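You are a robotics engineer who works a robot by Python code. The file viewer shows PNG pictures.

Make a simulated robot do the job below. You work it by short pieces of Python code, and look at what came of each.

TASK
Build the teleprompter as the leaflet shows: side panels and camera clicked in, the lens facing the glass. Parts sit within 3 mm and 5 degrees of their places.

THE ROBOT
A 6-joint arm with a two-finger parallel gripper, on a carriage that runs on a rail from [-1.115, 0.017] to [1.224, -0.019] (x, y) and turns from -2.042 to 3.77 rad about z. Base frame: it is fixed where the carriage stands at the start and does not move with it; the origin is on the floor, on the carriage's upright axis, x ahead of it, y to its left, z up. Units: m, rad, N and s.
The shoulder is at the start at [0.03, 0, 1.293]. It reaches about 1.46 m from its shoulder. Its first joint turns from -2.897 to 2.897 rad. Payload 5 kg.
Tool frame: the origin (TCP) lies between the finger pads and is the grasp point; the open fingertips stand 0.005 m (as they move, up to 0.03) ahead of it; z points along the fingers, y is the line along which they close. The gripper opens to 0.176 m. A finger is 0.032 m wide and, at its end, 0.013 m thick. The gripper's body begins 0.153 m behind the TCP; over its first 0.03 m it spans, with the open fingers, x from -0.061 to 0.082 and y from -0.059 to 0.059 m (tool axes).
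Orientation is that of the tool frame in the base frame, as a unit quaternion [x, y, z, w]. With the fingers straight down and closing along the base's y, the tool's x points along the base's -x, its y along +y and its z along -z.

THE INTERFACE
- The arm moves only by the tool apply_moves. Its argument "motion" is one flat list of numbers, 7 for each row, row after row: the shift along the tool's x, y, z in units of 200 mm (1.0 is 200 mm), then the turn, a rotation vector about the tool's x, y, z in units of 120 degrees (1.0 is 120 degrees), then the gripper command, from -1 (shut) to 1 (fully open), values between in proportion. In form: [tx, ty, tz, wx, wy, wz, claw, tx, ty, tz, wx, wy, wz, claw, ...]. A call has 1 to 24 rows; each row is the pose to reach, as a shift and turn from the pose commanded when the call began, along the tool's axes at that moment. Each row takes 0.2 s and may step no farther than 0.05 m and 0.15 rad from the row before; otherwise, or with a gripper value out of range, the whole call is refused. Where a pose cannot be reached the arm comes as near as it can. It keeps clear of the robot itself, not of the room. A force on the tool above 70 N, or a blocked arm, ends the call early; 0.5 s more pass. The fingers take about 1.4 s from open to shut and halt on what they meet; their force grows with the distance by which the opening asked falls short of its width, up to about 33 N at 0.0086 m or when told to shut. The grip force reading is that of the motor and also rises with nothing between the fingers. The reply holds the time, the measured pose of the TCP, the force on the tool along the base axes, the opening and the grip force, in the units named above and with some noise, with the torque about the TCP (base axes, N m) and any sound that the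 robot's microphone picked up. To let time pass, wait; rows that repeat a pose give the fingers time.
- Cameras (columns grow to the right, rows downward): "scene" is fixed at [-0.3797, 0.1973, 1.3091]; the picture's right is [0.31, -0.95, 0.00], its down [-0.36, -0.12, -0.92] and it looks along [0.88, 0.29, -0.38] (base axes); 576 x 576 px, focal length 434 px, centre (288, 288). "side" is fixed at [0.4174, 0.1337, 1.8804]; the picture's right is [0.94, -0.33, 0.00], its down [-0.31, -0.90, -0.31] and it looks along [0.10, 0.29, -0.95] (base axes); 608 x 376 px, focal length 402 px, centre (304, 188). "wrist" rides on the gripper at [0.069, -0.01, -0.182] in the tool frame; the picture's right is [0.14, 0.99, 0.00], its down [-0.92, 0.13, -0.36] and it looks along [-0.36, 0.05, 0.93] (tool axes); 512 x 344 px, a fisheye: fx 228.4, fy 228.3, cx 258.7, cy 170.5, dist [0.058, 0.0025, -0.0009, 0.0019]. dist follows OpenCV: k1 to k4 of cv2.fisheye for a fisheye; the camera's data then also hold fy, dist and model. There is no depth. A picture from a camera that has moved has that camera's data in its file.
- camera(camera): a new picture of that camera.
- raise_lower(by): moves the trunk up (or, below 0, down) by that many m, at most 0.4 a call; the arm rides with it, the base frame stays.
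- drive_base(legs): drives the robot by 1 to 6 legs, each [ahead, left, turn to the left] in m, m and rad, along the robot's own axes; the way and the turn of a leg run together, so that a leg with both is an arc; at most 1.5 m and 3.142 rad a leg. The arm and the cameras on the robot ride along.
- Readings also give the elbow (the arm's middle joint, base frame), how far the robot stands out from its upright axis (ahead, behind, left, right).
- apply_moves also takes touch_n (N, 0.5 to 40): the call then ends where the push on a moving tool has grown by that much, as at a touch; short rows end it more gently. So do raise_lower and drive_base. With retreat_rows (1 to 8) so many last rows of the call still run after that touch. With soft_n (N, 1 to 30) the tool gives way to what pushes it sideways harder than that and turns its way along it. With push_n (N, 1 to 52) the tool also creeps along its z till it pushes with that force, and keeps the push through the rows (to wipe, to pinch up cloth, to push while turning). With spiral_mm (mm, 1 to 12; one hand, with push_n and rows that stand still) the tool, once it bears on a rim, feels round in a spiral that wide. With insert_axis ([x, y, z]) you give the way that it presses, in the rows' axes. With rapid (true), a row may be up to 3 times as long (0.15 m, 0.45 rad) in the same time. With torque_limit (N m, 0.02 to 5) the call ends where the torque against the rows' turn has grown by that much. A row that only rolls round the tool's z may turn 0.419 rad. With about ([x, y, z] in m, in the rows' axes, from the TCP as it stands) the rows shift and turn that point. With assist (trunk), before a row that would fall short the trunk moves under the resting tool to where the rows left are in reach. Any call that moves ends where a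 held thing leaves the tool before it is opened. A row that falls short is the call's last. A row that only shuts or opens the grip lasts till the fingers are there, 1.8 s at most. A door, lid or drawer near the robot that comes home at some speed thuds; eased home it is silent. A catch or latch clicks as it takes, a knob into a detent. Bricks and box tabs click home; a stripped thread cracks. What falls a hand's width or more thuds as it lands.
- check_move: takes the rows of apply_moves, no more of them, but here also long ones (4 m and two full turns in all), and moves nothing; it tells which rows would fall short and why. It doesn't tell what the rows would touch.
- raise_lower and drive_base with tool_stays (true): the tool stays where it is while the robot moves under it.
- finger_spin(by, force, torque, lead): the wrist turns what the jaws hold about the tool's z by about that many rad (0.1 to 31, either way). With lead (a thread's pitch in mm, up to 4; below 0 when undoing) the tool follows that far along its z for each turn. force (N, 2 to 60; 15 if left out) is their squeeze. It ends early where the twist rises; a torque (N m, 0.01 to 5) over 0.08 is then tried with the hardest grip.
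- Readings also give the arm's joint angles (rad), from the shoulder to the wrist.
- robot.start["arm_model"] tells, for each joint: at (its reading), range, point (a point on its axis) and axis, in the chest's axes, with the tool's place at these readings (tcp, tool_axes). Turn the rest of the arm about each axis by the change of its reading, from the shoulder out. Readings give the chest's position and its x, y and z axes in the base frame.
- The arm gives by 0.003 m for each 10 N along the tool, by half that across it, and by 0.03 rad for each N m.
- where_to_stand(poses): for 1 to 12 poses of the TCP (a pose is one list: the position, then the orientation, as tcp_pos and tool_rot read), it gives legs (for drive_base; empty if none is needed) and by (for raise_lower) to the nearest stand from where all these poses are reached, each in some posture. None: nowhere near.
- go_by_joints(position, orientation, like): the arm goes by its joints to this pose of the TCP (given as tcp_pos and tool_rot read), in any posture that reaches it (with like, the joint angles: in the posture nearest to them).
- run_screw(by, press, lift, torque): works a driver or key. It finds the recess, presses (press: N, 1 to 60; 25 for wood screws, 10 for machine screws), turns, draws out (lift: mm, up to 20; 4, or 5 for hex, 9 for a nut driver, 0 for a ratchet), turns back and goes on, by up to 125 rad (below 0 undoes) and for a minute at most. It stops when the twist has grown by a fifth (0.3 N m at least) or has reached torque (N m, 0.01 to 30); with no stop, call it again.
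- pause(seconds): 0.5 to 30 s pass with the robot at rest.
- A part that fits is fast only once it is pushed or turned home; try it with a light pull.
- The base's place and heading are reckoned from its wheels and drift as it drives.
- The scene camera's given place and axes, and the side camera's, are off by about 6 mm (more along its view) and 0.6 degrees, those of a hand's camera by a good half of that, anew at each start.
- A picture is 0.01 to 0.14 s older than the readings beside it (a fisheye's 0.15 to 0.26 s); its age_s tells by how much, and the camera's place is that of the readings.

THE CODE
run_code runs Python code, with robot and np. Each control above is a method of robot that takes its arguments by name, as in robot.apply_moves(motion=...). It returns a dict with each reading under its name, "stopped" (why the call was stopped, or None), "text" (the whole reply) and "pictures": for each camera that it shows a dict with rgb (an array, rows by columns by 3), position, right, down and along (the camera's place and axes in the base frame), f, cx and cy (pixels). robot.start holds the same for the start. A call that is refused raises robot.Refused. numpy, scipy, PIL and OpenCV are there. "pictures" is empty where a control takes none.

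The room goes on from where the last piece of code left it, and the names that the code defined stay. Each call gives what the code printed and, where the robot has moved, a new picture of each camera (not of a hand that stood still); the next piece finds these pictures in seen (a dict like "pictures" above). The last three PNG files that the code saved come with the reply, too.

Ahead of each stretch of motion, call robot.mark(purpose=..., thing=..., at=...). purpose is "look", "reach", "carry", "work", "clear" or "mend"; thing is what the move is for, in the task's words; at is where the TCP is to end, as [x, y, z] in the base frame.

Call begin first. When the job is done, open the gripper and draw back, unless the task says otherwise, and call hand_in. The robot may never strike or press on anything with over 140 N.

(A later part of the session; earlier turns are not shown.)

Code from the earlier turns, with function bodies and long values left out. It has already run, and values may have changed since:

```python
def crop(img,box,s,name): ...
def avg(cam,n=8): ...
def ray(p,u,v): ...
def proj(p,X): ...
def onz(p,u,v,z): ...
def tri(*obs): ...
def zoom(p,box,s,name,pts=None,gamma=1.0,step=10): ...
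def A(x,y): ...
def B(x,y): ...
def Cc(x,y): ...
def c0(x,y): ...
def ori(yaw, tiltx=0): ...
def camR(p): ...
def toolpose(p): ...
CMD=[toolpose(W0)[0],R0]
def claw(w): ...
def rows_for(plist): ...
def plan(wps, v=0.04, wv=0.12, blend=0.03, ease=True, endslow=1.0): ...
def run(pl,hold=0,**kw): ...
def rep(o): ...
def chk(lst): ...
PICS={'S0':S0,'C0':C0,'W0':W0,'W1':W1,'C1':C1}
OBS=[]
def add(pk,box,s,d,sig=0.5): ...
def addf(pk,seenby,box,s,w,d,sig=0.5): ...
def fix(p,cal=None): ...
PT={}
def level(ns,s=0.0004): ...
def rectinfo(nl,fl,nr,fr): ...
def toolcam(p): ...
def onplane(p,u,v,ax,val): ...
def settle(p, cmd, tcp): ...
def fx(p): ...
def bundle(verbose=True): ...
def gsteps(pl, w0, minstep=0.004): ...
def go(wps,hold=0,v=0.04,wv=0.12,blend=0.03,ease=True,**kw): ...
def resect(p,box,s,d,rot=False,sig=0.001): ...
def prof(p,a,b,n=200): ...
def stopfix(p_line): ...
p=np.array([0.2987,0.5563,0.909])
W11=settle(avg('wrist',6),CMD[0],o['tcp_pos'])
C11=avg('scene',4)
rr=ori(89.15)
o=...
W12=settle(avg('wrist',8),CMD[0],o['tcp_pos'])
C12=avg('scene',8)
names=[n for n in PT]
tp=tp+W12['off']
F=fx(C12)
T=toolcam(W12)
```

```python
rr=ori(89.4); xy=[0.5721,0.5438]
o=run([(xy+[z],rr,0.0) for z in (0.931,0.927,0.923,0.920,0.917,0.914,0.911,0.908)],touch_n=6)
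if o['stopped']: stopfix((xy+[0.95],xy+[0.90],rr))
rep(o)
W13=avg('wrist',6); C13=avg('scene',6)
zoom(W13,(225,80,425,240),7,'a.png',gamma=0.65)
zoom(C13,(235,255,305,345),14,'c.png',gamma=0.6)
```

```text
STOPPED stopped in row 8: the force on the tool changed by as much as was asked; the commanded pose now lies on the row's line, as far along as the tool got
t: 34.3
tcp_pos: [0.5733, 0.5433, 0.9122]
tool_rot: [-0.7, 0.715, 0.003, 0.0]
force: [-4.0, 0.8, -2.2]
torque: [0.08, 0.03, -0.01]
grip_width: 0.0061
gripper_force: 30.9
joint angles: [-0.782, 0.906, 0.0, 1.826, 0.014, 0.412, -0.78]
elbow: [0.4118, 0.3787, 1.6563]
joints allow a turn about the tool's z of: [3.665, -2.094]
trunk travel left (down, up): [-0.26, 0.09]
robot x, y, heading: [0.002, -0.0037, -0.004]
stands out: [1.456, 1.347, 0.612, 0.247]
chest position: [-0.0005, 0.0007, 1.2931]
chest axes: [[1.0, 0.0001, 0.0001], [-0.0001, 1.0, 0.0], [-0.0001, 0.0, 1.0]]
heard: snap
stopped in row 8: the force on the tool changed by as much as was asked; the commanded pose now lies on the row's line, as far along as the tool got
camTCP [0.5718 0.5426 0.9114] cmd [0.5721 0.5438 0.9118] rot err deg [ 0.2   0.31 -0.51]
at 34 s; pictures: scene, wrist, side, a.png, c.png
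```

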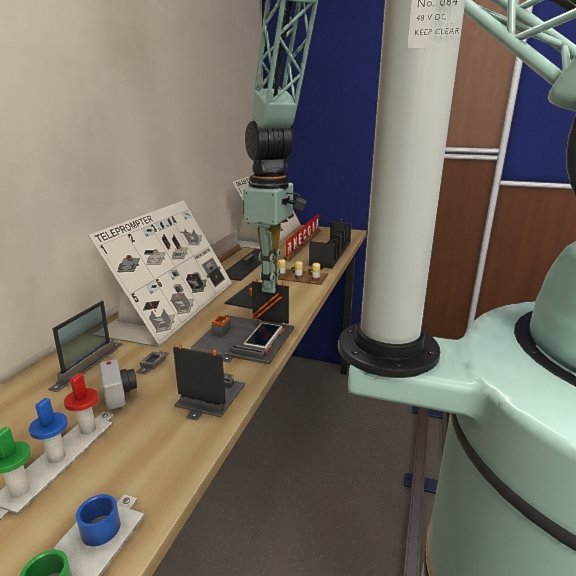

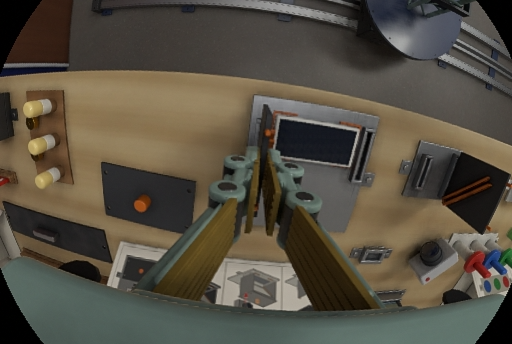

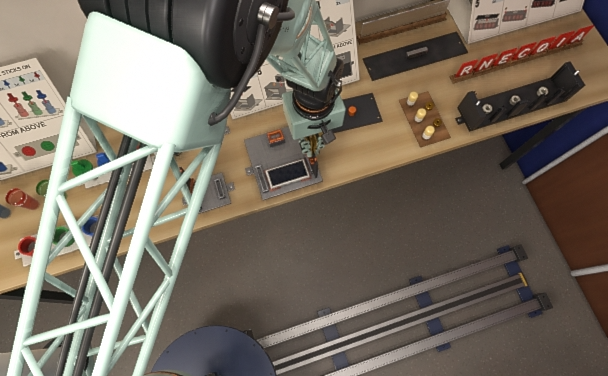

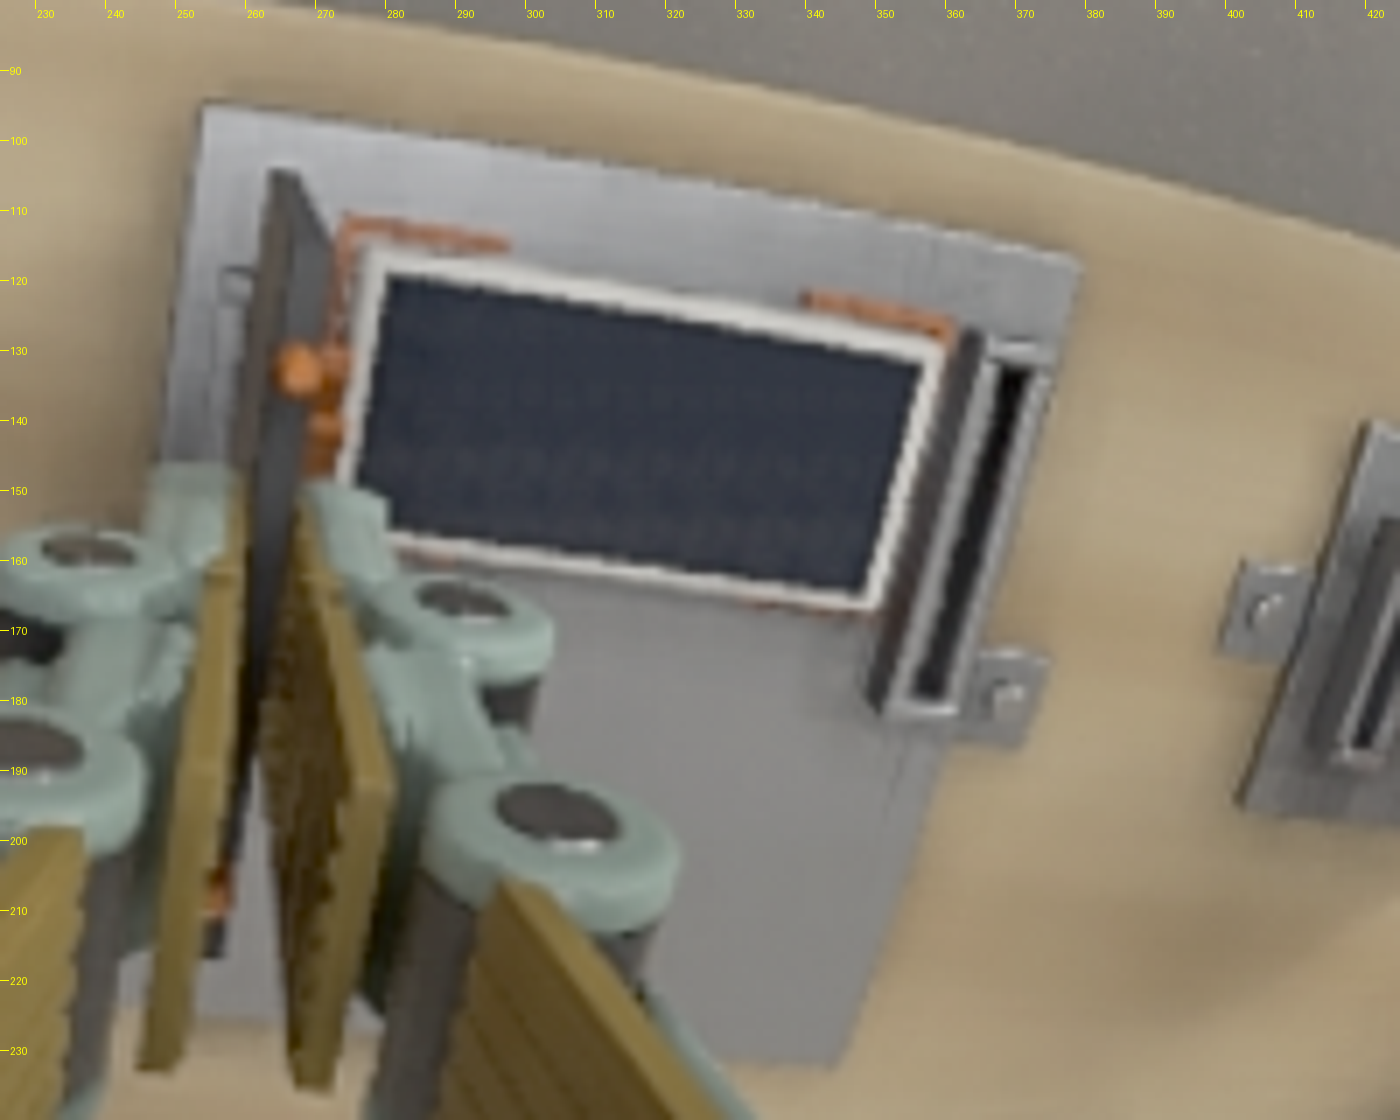

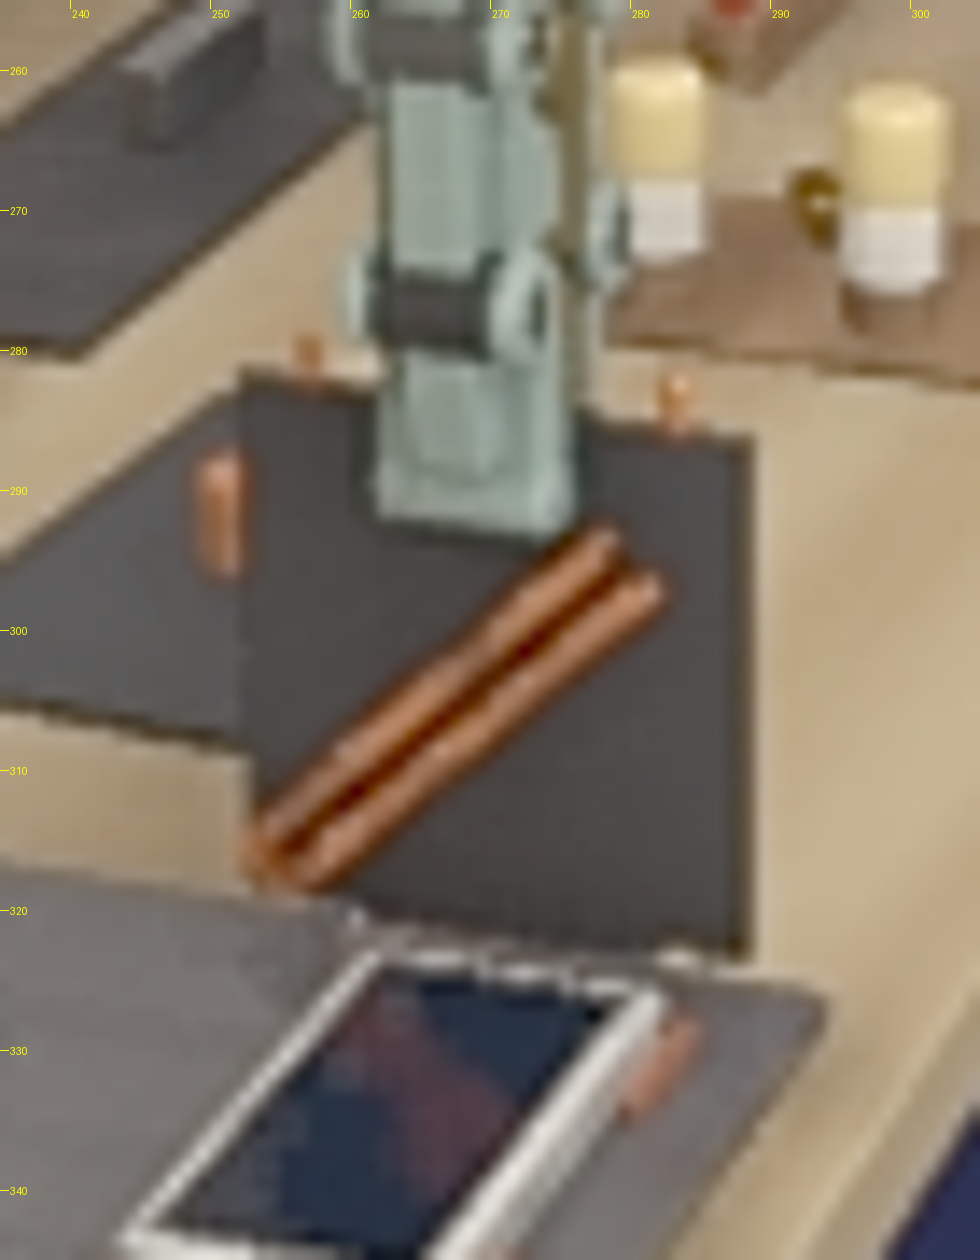

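```python
robot.mark(purpose='work',thing='right side panel',at=[0.5716,0.5438,0.911])
xy=[0.5716,0.5438]
o=run([(xy+[z],rr,0.0) for z in (0.9095,0.9075)],hold=2); print(o['tcp_pos'],o.get('mean force'),o.get('heard'))
o=run([(xy+[z],rr,0.0) for z in (0.9105,0.9132)],hold=2); rep(o)
```

```text
[0.5733, 0.5433, 0.9122] [-4.56, 1.5, 11.53] None
t: 36.0
tcp_pos: [0.5732, 0.5432, 0.9122]
tool_rot: [-0.7, 0.715, 0.002, 0.001]
force: [-1.9, 3.5, -2.1]
mean force: [-1.66, 3.33, -2.33]
torque: [0.06, -0.02, -0.01]
grip_width: 0.0061
gripper_force: 31.3
joint angles: [-0.784, 0.906, 0.0, 1.827, 0.012, 0.41, -0.778]
elbow: [0.4118, 0.3787, 1.6563]
joints allow a turn about the tool's z of: [3.665, -2.094]
trunk travel left (down, up): [-0.26, 0.09]
robot x, y, heading: [0.002, -0.0037, -0.004]
stands out: [1.456, 1.347, 0.612, 0.247]
chest position: [-0.0004, 0.0009, 1.2931]
chest axes: [[1.0, 0.0, 0.0], [0.0, 1.0, -0.0002], [0.0, 0.0002, 1.0]]
camTCP [0.5716 0.5425 0.9114] cmd [0.5716 0.5438 0.9132] rot err deg [ 0.23  0.23 -0.52]
at 36 s; pictures: scene, wrist, side
```

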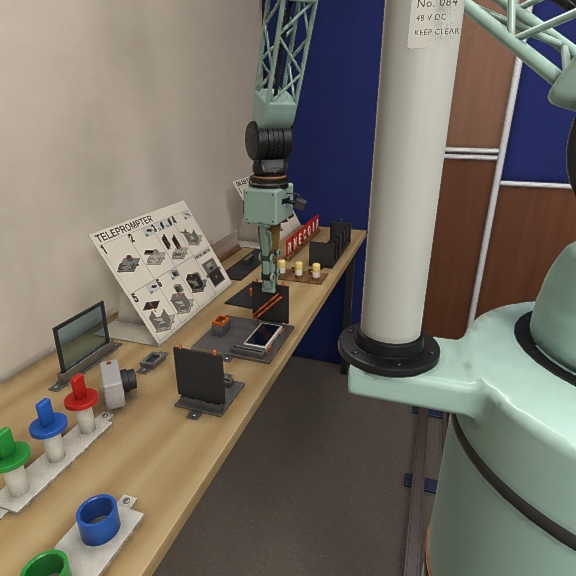

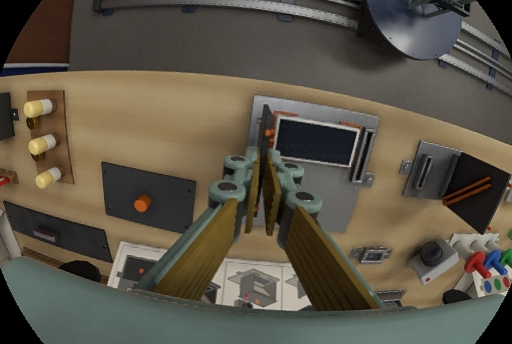

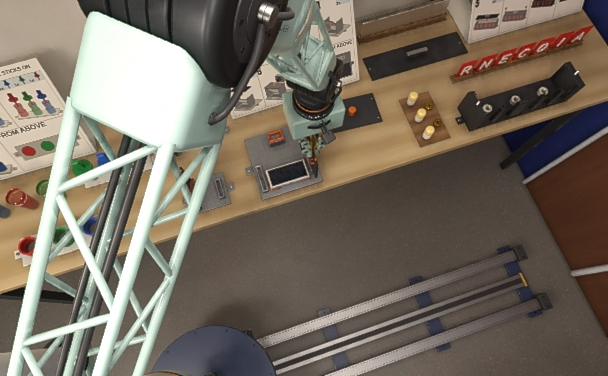

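```python
robot.mark(purpose='clear',thing='right side panel',at=[0.5716,0.5434,0.955])
p=np.array([0.5718,0.5432,0.912])
o=run([(p,rr,0.0),(p,rr,0.026)],hold=1); print(o['grip_width'],o['force'],o.get('heard'))
robot.mark(purpose='reach',thing='left side panel',at=[0.2264,0.5572,0.909])
r2=ori(89.6)
o=go([([0.5718,0.5432,0.966],rr,0.026),([0.2264,0.557,0.966],r2,0.026),([0.226,0.5568,0.909],r2,0.026)],v=0.035,blend=0.022,hold=1)
rep(o)
W14=settle(avg('wrist',6),CMD[0],o['tcp_pos']); C14=avg('scene',6); S14=avg('side',4)
names=[n for n in PT]
zoom(W14,(200,70,400,260),7,'a.png',gamma=0.65,pts=proj(fx(W14),np.array([PT[n] for n in names])))
zoom(W14,(0,50,220,230),6,'b.png',gamma=0.65,pts=proj(fx(W14),np.array([PT[n] for n in names])))
zoom(C14,(235,270,305,345),14,'c.png',gamma=0.6)
```

```text
0.0259 [-0.6, 0.3, 0.7] None
t: 40.7
tcp_pos: [0.2288, 0.5585, 0.9114]
tool_rot: [-0.703, 0.711, 0.002, 0.0]
force: [-0.3, 0.2, 0.2]
torque: [0.05, 0.01, -0.02]
grip_width: 0.0259
gripper_force: 0.1
joint angles: [-1.229, 0.81, 0.0, 2.234, 0.04, 0.094, -0.37]
elbow: [0.1976, 0.4704, 1.7076]
joints allow a turn about the tool's z of: [3.491, -2.618]
trunk travel left (down, up): [-0.26, 0.09]
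robot x, y, heading: [0.002, -0.0037, -0.004]
stands out: [1.456, 1.347, 0.619, 0.247]
chest position: [-0.0004, 0.0006, 1.2931]
chest axes: [[1.0, 0.0, 0.0], [0.0, 1.0, 0.0001], [0.0, -0.0001, 1.0]]
camTCP [0.2277 0.5583 0.9125] cmd [0.226  0.5568 0.909 ] rot err deg [ 0.32  0.27 -0.39]
at 41 s; pictures: scene, wrist, side, a.png, b.png, c.png
```

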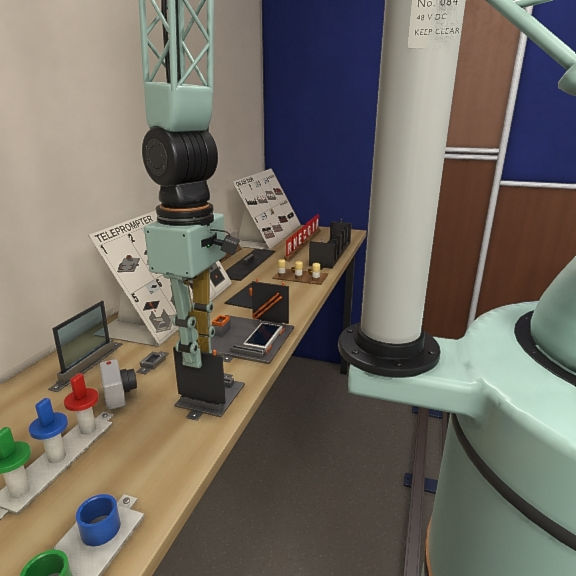

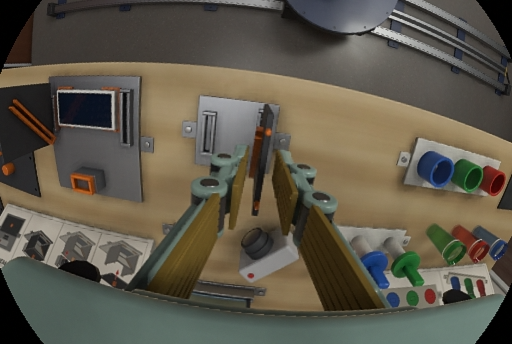

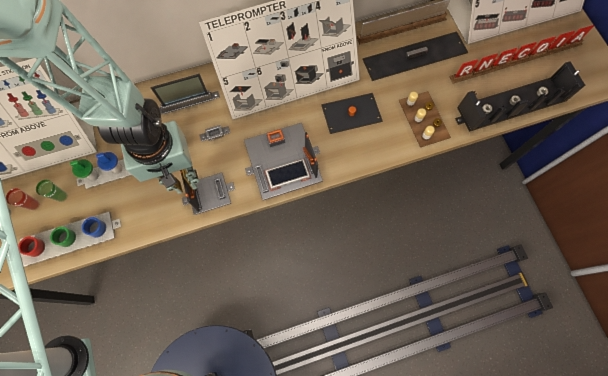

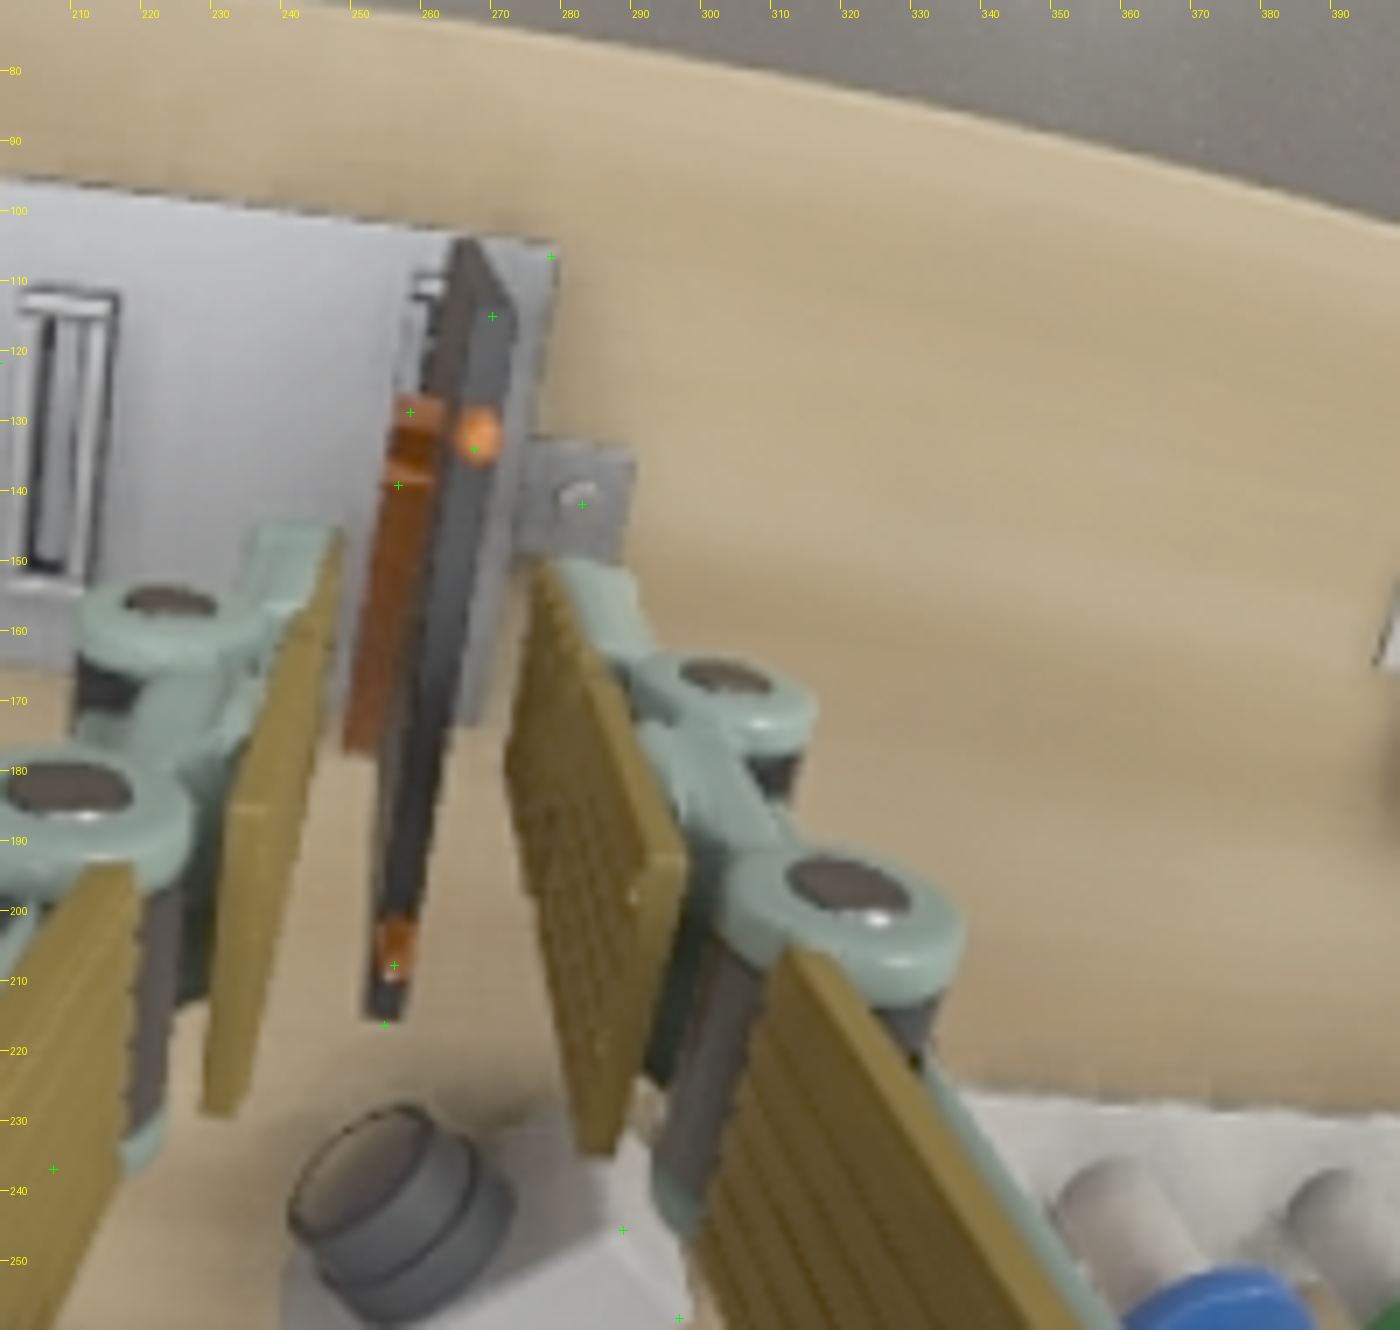

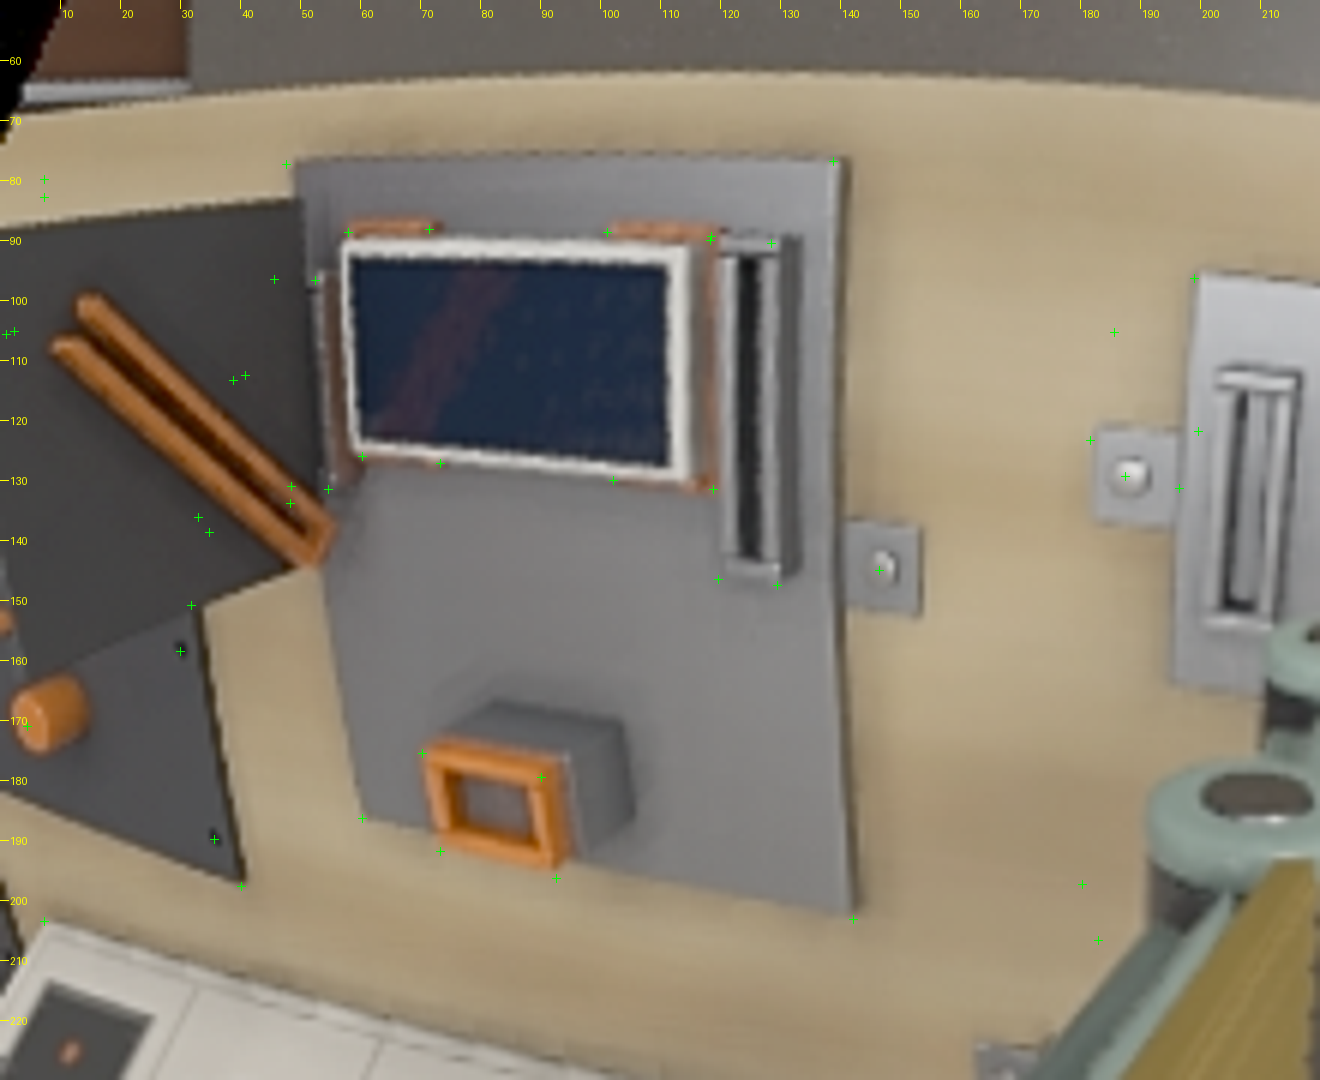

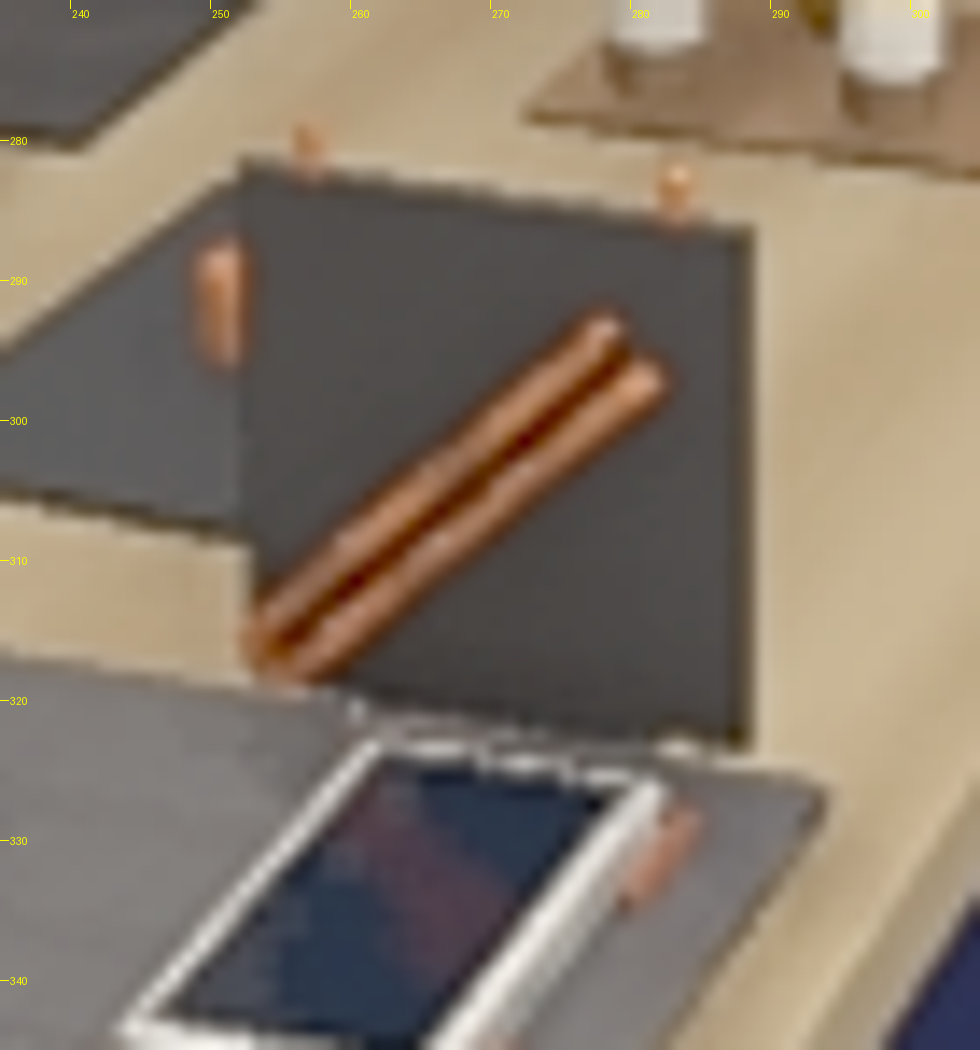

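```python
W14['position']=W14['position']+np.array([0.0008,0.0006,0.0013]); W14['sig']=0.001; PICS['W14']=W14
add('W14',(200,70),7,{'pinL near':(478,436),'pinL far':(398,960),'pL top far':(383,1020),'pL top near':(496,307),'rack screwL':(580,497),'rack near-left':(559,244),'railU L':(409,475),'railL L':(418,408)},0.45)
add('W14',(0,50),6,{'base near-right':(293,160),'base near-left':(842,160),'base far-left':(852,911),'base far-right':(362,819),'base screwL':(882,567),'rack screwR':(1130,475),'rack near-right':(1199,272),'shoe nr':(424,750),'shoe nl':(549,773),'shoe fl':(562,870),'shoe fr':(440,846),'lid fl':(240,881),'hole fl':(217,836),'hole nl':(182,648),'lid knob':(32,722),'leaf br':(48,922),
  'gR U top':(58,346),'gR L top':(88,297),'gR bottom':(322,548)},0.45)
PICS['C14']=C14
add('C14',(235,270),14,{'gR U top':(604,322),'gR L top':(652,379),'gR bottom':(266,664),'PR pin near':(677,170),'PR pin far':(308,130),'PR top near':(752,232),'PR top far':(242,163)},0.4)
bundle(['pinL','pL','rail','gR','cam','glass'])
tp,tr=toolpose(W14); tp=tp+W14['off']; print('tcp',tp.round(4))
for n in ('pinL near','pinL far','pL top near','pL top far'): print(n,tr.inv().apply(PT[n]-tp).round(4))
zoom(W14,(180,215,320,315),9,'a.png',gamma=0.7)
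```

```text
S [-2.2  1.1 -9.3] [ 0.37 -0.32 -0.01]
C [ 5.1 -1.1  1.8] [-0.02  0.41 -0.  ]
W [-1.4 -4.4 -1.6] [ 0.08 -0.12 -0.23]
W sd [0.2 0.6 1.6] [0.07 0.04 0.05] off {'W0': [-0.2, -0.1, -0.1], 'W1': [-0.0, -0.4, 0.1], 'W2': [-0.2, 0.0, -0.0], 'W3': [0.1, 0.4, -0.3], 'W4': [1.1, 1.7, -0.3], 'W8': [0.4, 0.0, -0.2], 'W5': [-0.1, 0.2, -0.3], 'W10': [0.2, -0.3, 0.2], 'W12': [-0.1, 0.2, 0.4], 'W11': [-0.0, -0.1, 0.8], 'W14': [-0.3, 0.3, -0.1]}
hw 0.0158 zt {0.085: 0.0277, 0.176: 0.0051, 0.074: 0.0286, 0.044: 0.0292, 0.04: 0.0303} dy {0.085: 0.0032, 0.176: 0.0013, 0.074: 0.0009, 0.044: 0.0006, 0.04: 0.0009} rms {'S0': 0.32, 'C0': 0.34, 'W0': 0.3, 'W1': 0.25, 'W2': 0.15, 'W3': 0.15, 'W4': 0.37, 'W8': 0.34, 'W5': 0.16, 'W10': 0.24, 'W12': 0.38, 'W11': 0.18, 'W14': 0.3, 'C14': 0.18}
finger rms 0.35
bad [('shoe nl', 'W4', [-0.2, -0.9]), ('lid fl', 'W4', [0.9, 0.2]), ('sock screwL', 'W12', [-0.2, 1.5])]
pinL far [0.2273 0.5923 0.9092] [0.6 0.7 1.8]
pinL near [0.2266 0.5219 0.9094] [0.5 0.5 1.8]
cam button [0.2165 0.7538 0.845 ] [0.8 1.1 2. ]
cam top bl [0.1524 0.7127 0.8407] [2.2 2.7 3.2]
cam top fl [0.1698 0.6879 0.8427] [2.3 2.7 3.2]
cam top br [0.2135 0.772  0.8431] [1.2 1.9 2.6]
cam top fr [0.2346 0.7481 0.8427] [2.2 2.6 3.2]
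glass tl [0.2075 0.8667 0.9076] [1.3 1.9 2.3]
glass tr [0.3478 0.8625 0.9084] [1.5 1.9 2.4]
glass screwL [0.1855 0.8676 0.783 ] [1.1 1.4 1.9]
glass screwR [0.369  0.8648 0.7831] [0.8 1.3 1.9]
pL top near [0.2261 0.5074 0.901 ] [0.5 0.5 1.8]
railU L [0.2334 0.5348 0.8785] [0.6 0.6 2.2]
railL L [0.233  0.5262 0.8716] [0.6 0.5 2.1]
railU R [0.292  0.5329 0.8825] [0.6 0.6 1.9]
railL R [0.2916 0.5253 0.8733] [0.6 0.6 1.9]
pL top far [0.2273 0.6071 0.901 ] [0.6 0.7 1.8]
gR U top [0.5624 0.5188 0.885 ] [4.4 0.9 3.1]
gR L top [0.5617 0.5094 0.8757] [3.9 0.8 2.9]
gR bottom [0.5682 0.5879 0.8045] [4.2 1.6 3.6]
tcp [0.2276 0.5585 0.9117]
pinL near [0.0366 0.0005 0.0021]
pinL far [-0.0338  0.0008  0.0027]
pL top near [0.0512 0.0008 0.0104]
pL top far [-0.0485  0.0009  0.011 ]
at 41 s; pictures: a.png
```

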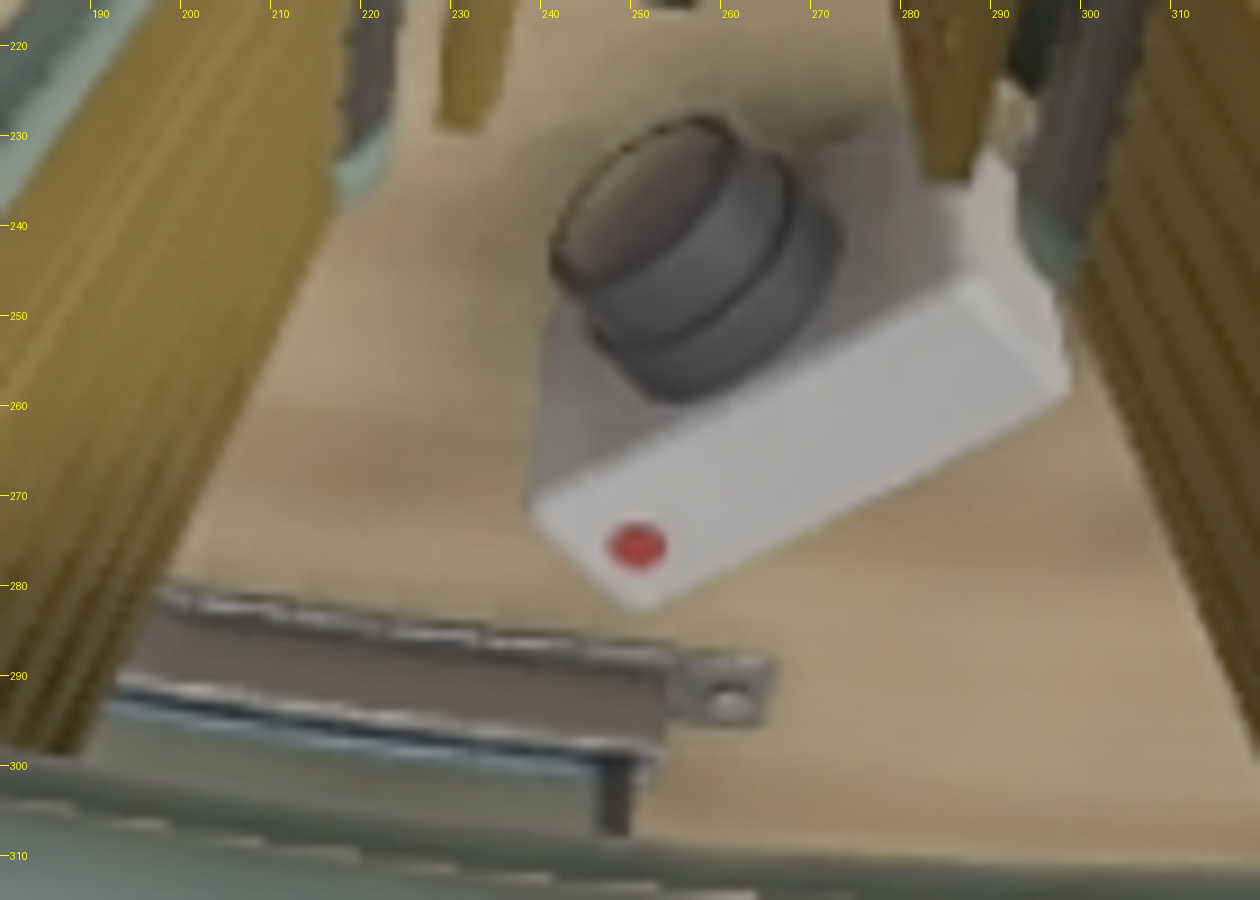

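```python
add('W14',(180,215),9,{'cam button':(637,546),'cam top br':(645,612),'cam top fr':(528,512),'cam top bl':(1072,390),'cam top fl':(972,280),'glass screwL':(730,697)},0.6)
p=np.array([0.2253,0.5566,0.907])
o=run([(p,r2,0.018),(p,r2,0.0)],hold=2); print(o['tcp_pos'],o['grip_width'],o.get('mean force'))
W15=avg('wrist',4)
robot.mark(purpose='carry',thing='left side panel',at=[0.4226,0.5458,0.912])
rr=ori(89.45)
o=go([([0.2253,0.5566,0.954],r2,0.0),([0.418,0.5458,0.955],rr,0.0),([0.4220,0.5458,0.933],rr,0.0)],v=0.028,blend=0.018,hold=1)
rep(o)
W16=settle(avg('wrist',8),CMD[0],o['tcp_pos']); C16=avg('scene',8)
names=[n for n in PT]
zoom(W16,(100,70,300,240),7,'a.png',pts=proj(fx(W16),np.array([PT[n] for n in names])),gamma=0.65)
zoom(W16,(240,90,300,150),16,'b.png',gamma=0.6)
zoom(C16,(210,275,295,370),12,'c.png',gamma=0.6,pts=proj(fx(C16),np.array([PT[n] for n in ('sL in','sL if','sL on','sL of')])))
```

```text
[0.2278, 0.5568, 0.9101] 0.006 [0.13, 0.03, 0.92]
t: 44.8
tcp_pos: [0.4213, 0.5457, 0.9333]
tool_rot: [-0.702, 0.712, 0.002, 0.0]
force: [0.2, 0.2, -1.1]
torque: [-0.02, 0.04, -0.02]
grip_width: 0.006
gripper_force: 31.0
joint angles: [-0.944, 0.812, 0.0, 2.061, 0.016, 0.269, -0.628]
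elbow: [0.3231, 0.4071, 1.7101]
joints allow a turn about the tool's z of: [3.665, -2.269]
trunk travel left (down, up): [-0.26, 0.09]
robot x, y, heading: [0.002, -0.0037, -0.004]
stands out: [1.456, 1.347, 0.613, 0.247]
chest position: [-0.0003, 0.0008, 1.2931]
chest axes: [[1.0, 0.0, -0.0001], [0.0, 1.0, -0.0001], [0.0001, 0.0001, 1.0]]
camTCP [0.4215 0.5442 0.9321] cmd [0.422  0.5458 0.933 ] rot err deg [ 0.25  0.01 -0.04]
at 45 s; pictures: scene, wrist, side, a.png, b.png, c.png
```

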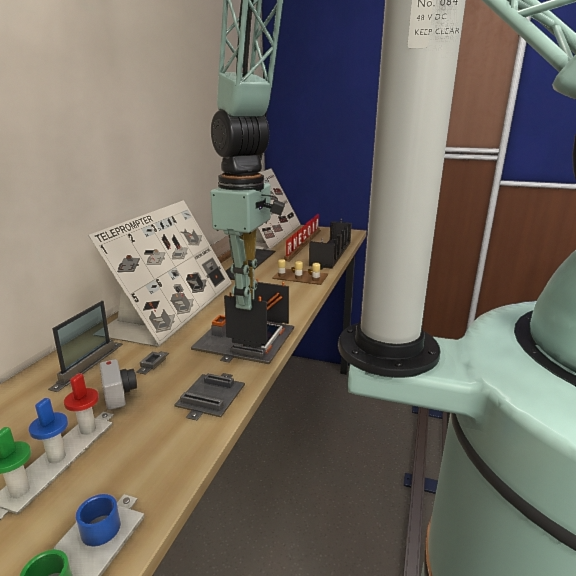

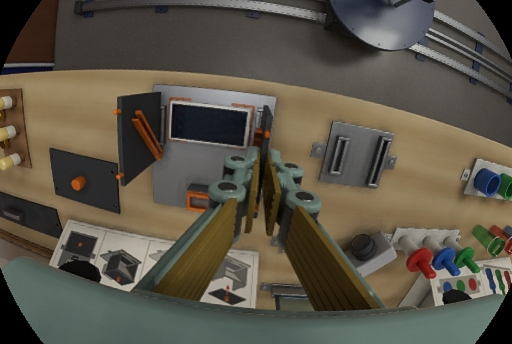

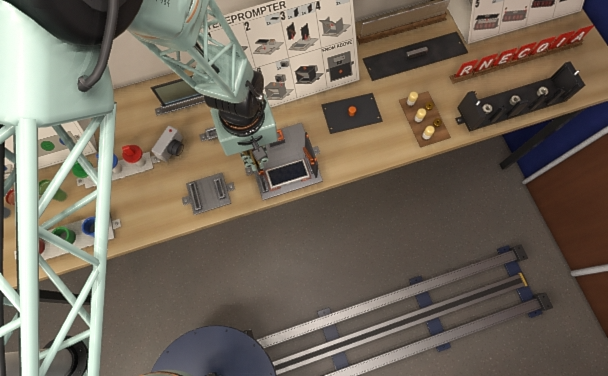

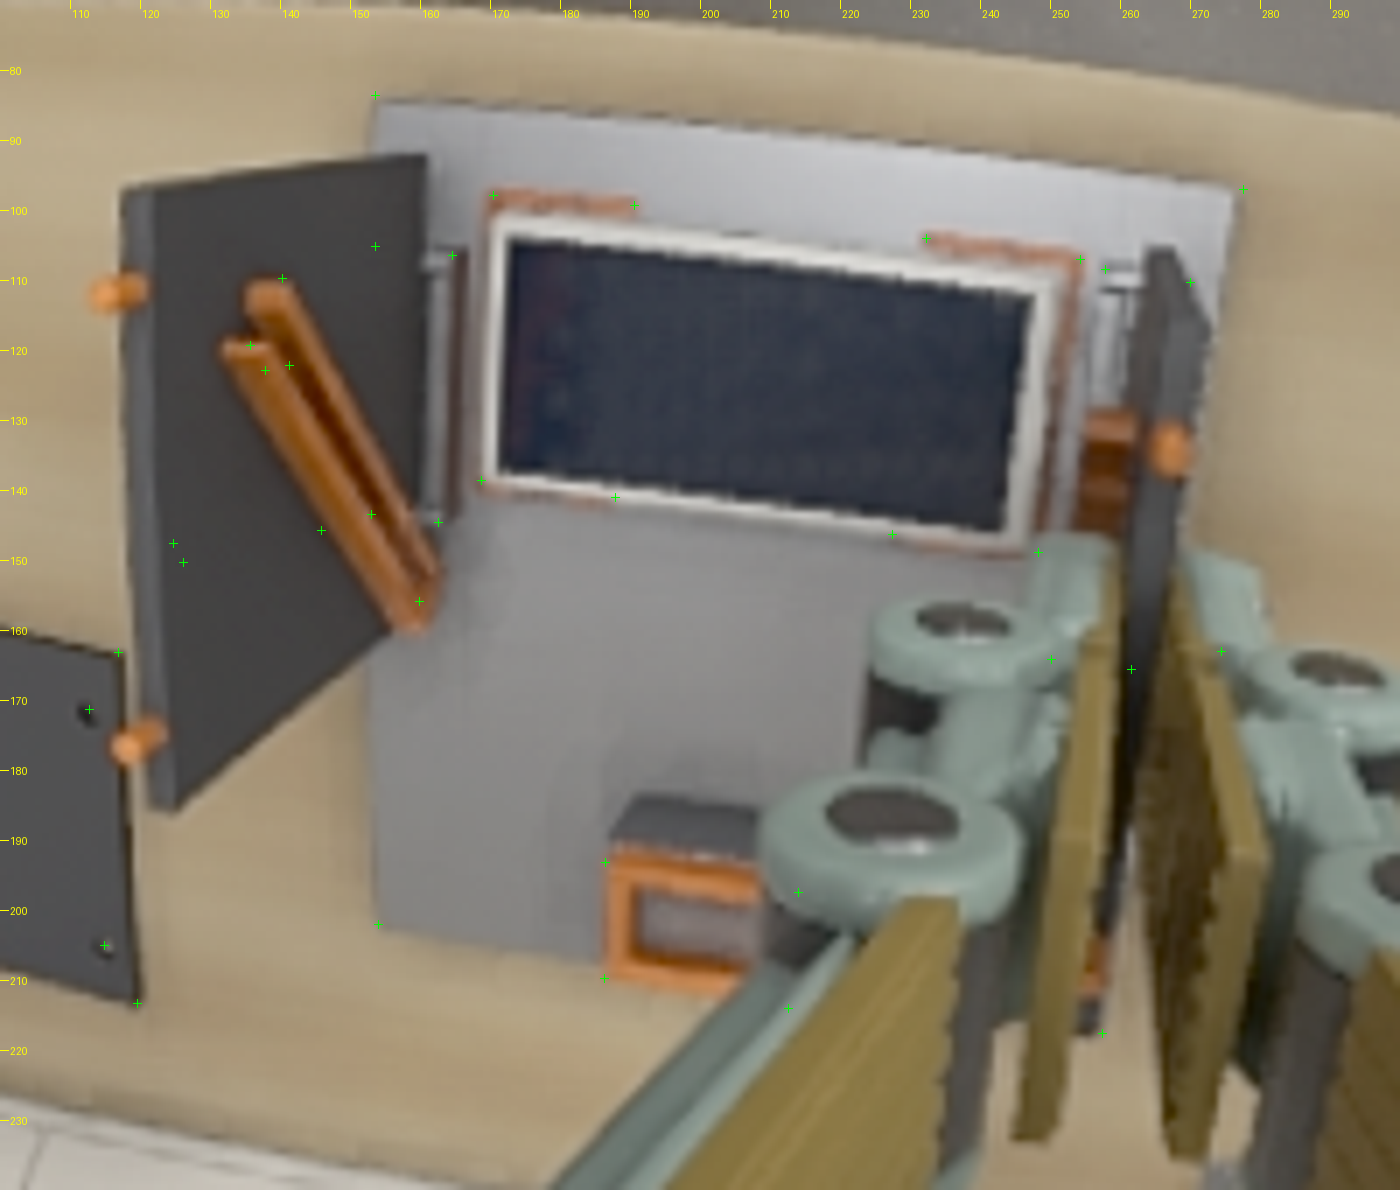

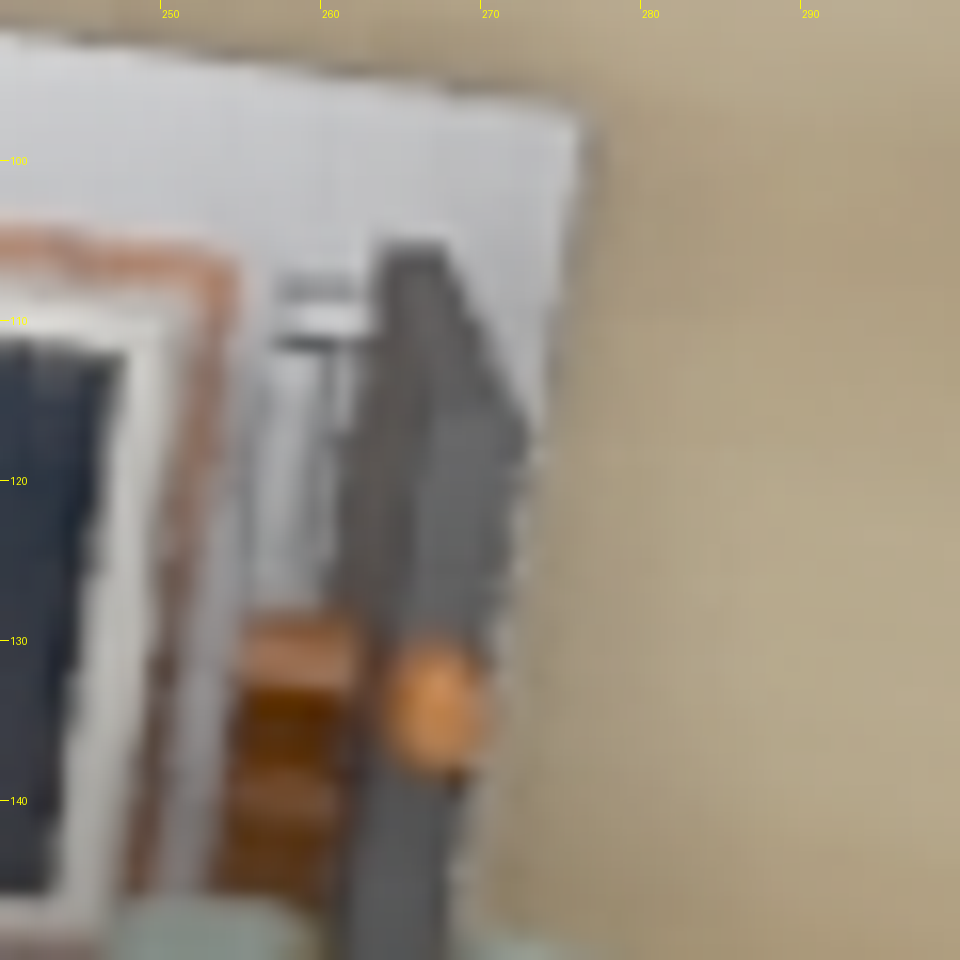

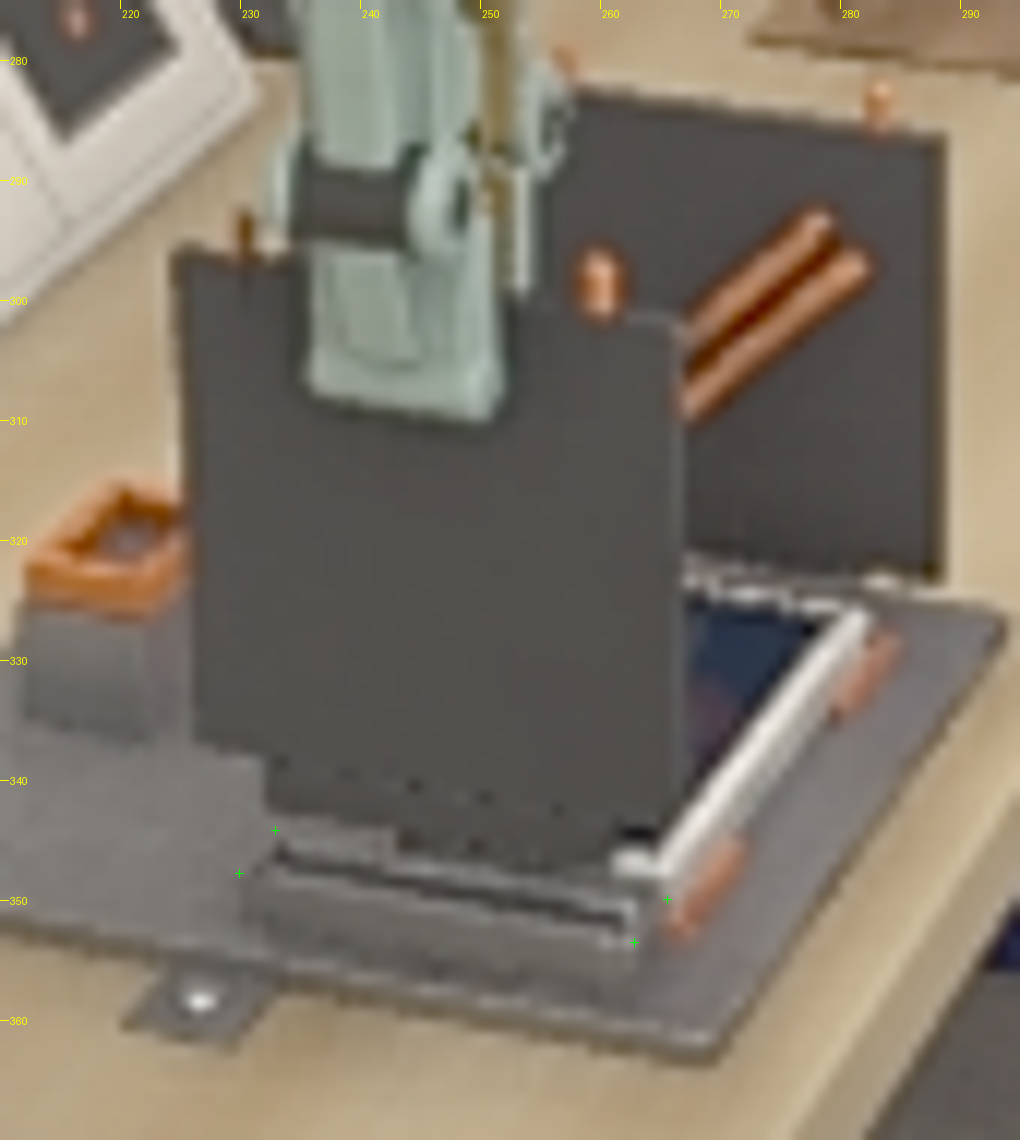

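```python
PICS['W16']=W16; W16['sig']=0.0007
add('W16',(100,70),7,{'base near-right':(374,100),'base near-left':(1236,189),'base far-right':(375,927),'trayL near tip':(923,241),'trayR near tip':(636,206),'trayR near':(493,201),'trayL near':(1074,261),'shoe nr':(605,864),'shoe fr':(605,978),'lid fl':(138,1006),'hole nl':(87,714),'hole fl':(105,947),
 'PR pin near':(103,296),'PR pin far':(126,749),'PR top near':(137,190),'PR top far':(163,810)},0.4)
add('S14' if False else 'W14',(0,50),6,{},0.5)
bundle(['PR','sL'])
tp,tr=toolpose(W16); tp=tp+W16['off']; print('tcp',tp.round(4))
F=fx(C16)
for n,(x,y) in {'top far':(171,255),'top near':(682,326),'tongue near':(612,866),'tongue far':(266,808),'bot far':(194,742)}.items(): print(n,onplane(F,210+x/12,275+y/12,0,tp[0]-0.0025).round(4))
T=toolcam(W16)
for n,(x,y,z) in {'bot near':(412,243,0.110),'top near':(478,412,0.008),'pin near':(438,712,-0.0005)}.items(): print(n,onplane(T,240+x/16,90+y/16,2,z).round(4),onz(fx(W16),240+x/16,90+y/16,tp[2]-z).round(4))
print('top far',onz(fx(W16),100+1085/7,70+1036/7,tp[2]-0.008).round(4))
```

```text
S [-1.4  1.6 -9.1] [ 0.39 -0.36  0.03]
C [ 5.5 -1.8  1.8] [-0.06  0.4   0.06]
W [-1.4 -4.4 -1.5] [ 0.11 -0.12 -0.21]
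W sd [0.2 0.6 1.5] [0.07 0.04 0.04] off {'W0': [-0.2, -0.1, -0.1], 'W1': [0.0, -0.4, 0.1], 'W2': [-0.3, 0.0, -0.1], 'W3': [0.1, 0.4, -0.3], 'W4': [1.2, 1.7, -0.4], 'W8': [0.5, 0.0, -0.2], 'W5': [-0.2, 0.2, -0.3], 'W10': [0.3, -0.2, 0.2], 'W12': [-0.1, 0.2, 0.4], 'W11': [0.0, -0.0, 0.7], 'W14': [-0.2, 0.4, -0.3], 'W16': [-0.4, -0.5, 0.2]}
hw 0.0158 zt {0.085: 0.0278, 0.176: 0.0051, 0.074: 0.0287, 0.044: 0.0292, 0.04: 0.0303} dy {0.085: 0.0032, 0.176: 0.0012, 0.074: 0.0009, 0.044: 0.0006, 0.04: 0.0009} rms {'S0': 0.33, 'C0': 0.37, 'W0': 0.3, 'W1': 0.25, 'W2': 0.15, 'W3': 0.15, 'W4': 0.39, 'W8': 0.34, 'W5': 0.16, 'W10': 0.24, 'W12': 0.38, 'W11': 0.18, 'W14': 0.31, 'C14': 0.16, 'W16': 0.23}
finger rms 0.35
bad [('lid fl', 'W4', [1.0, 0.1]), ('hole fl', 'W4', [0.8, -0.3]), ('sock screwL', 'W12', [-0.2, 1.5])]
sL on [0.4142 0.5041 0.7993] [0.4 0.4 1.8]
sL of [0.4149 0.5856 0.7992] [0.4 0.4 1.8]
sL in [0.431  0.5038 0.7994] [0.5 0.4 1.8]
sL if [0.4318 0.5857 0.7993] [0.4 0.4 1.8]
PR pin near [0.5705 0.5069 0.9131] [1.3 0.6 2.3]
PR pin far [0.5735 0.5776 0.9109] [1.4 1.  2.3]
PR top near [0.5713 0.493  0.9028] [1.3 0.5 2.2]
PR top far [0.5728 0.5914 0.9034] [1.4 1.1 2.3]
tcp [0.4213 0.5449 0.9331]
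top far [0.4188 0.5944 0.9262]
top near [0.4188 0.4941 0.9259]
tongue near [0.4188 0.5102 0.8122]
tongue far [0.4188 0.5812 0.8122]
bot far [0.4188 0.5957 0.8242]
bot near [ 0.0499 -0.0006  0.11  ] [0.4214 0.4954 0.8231]
top near [0.0498 0.0001 0.008 ] [0.4207 0.4951 0.9251]
pin near [ 0.0355 -0.0002 -0.0005] [0.4211 0.5094 0.9336]
top far [0.4207 0.5947 0.9251]
at 45 s; pictures: none, as the robot has not moved
```

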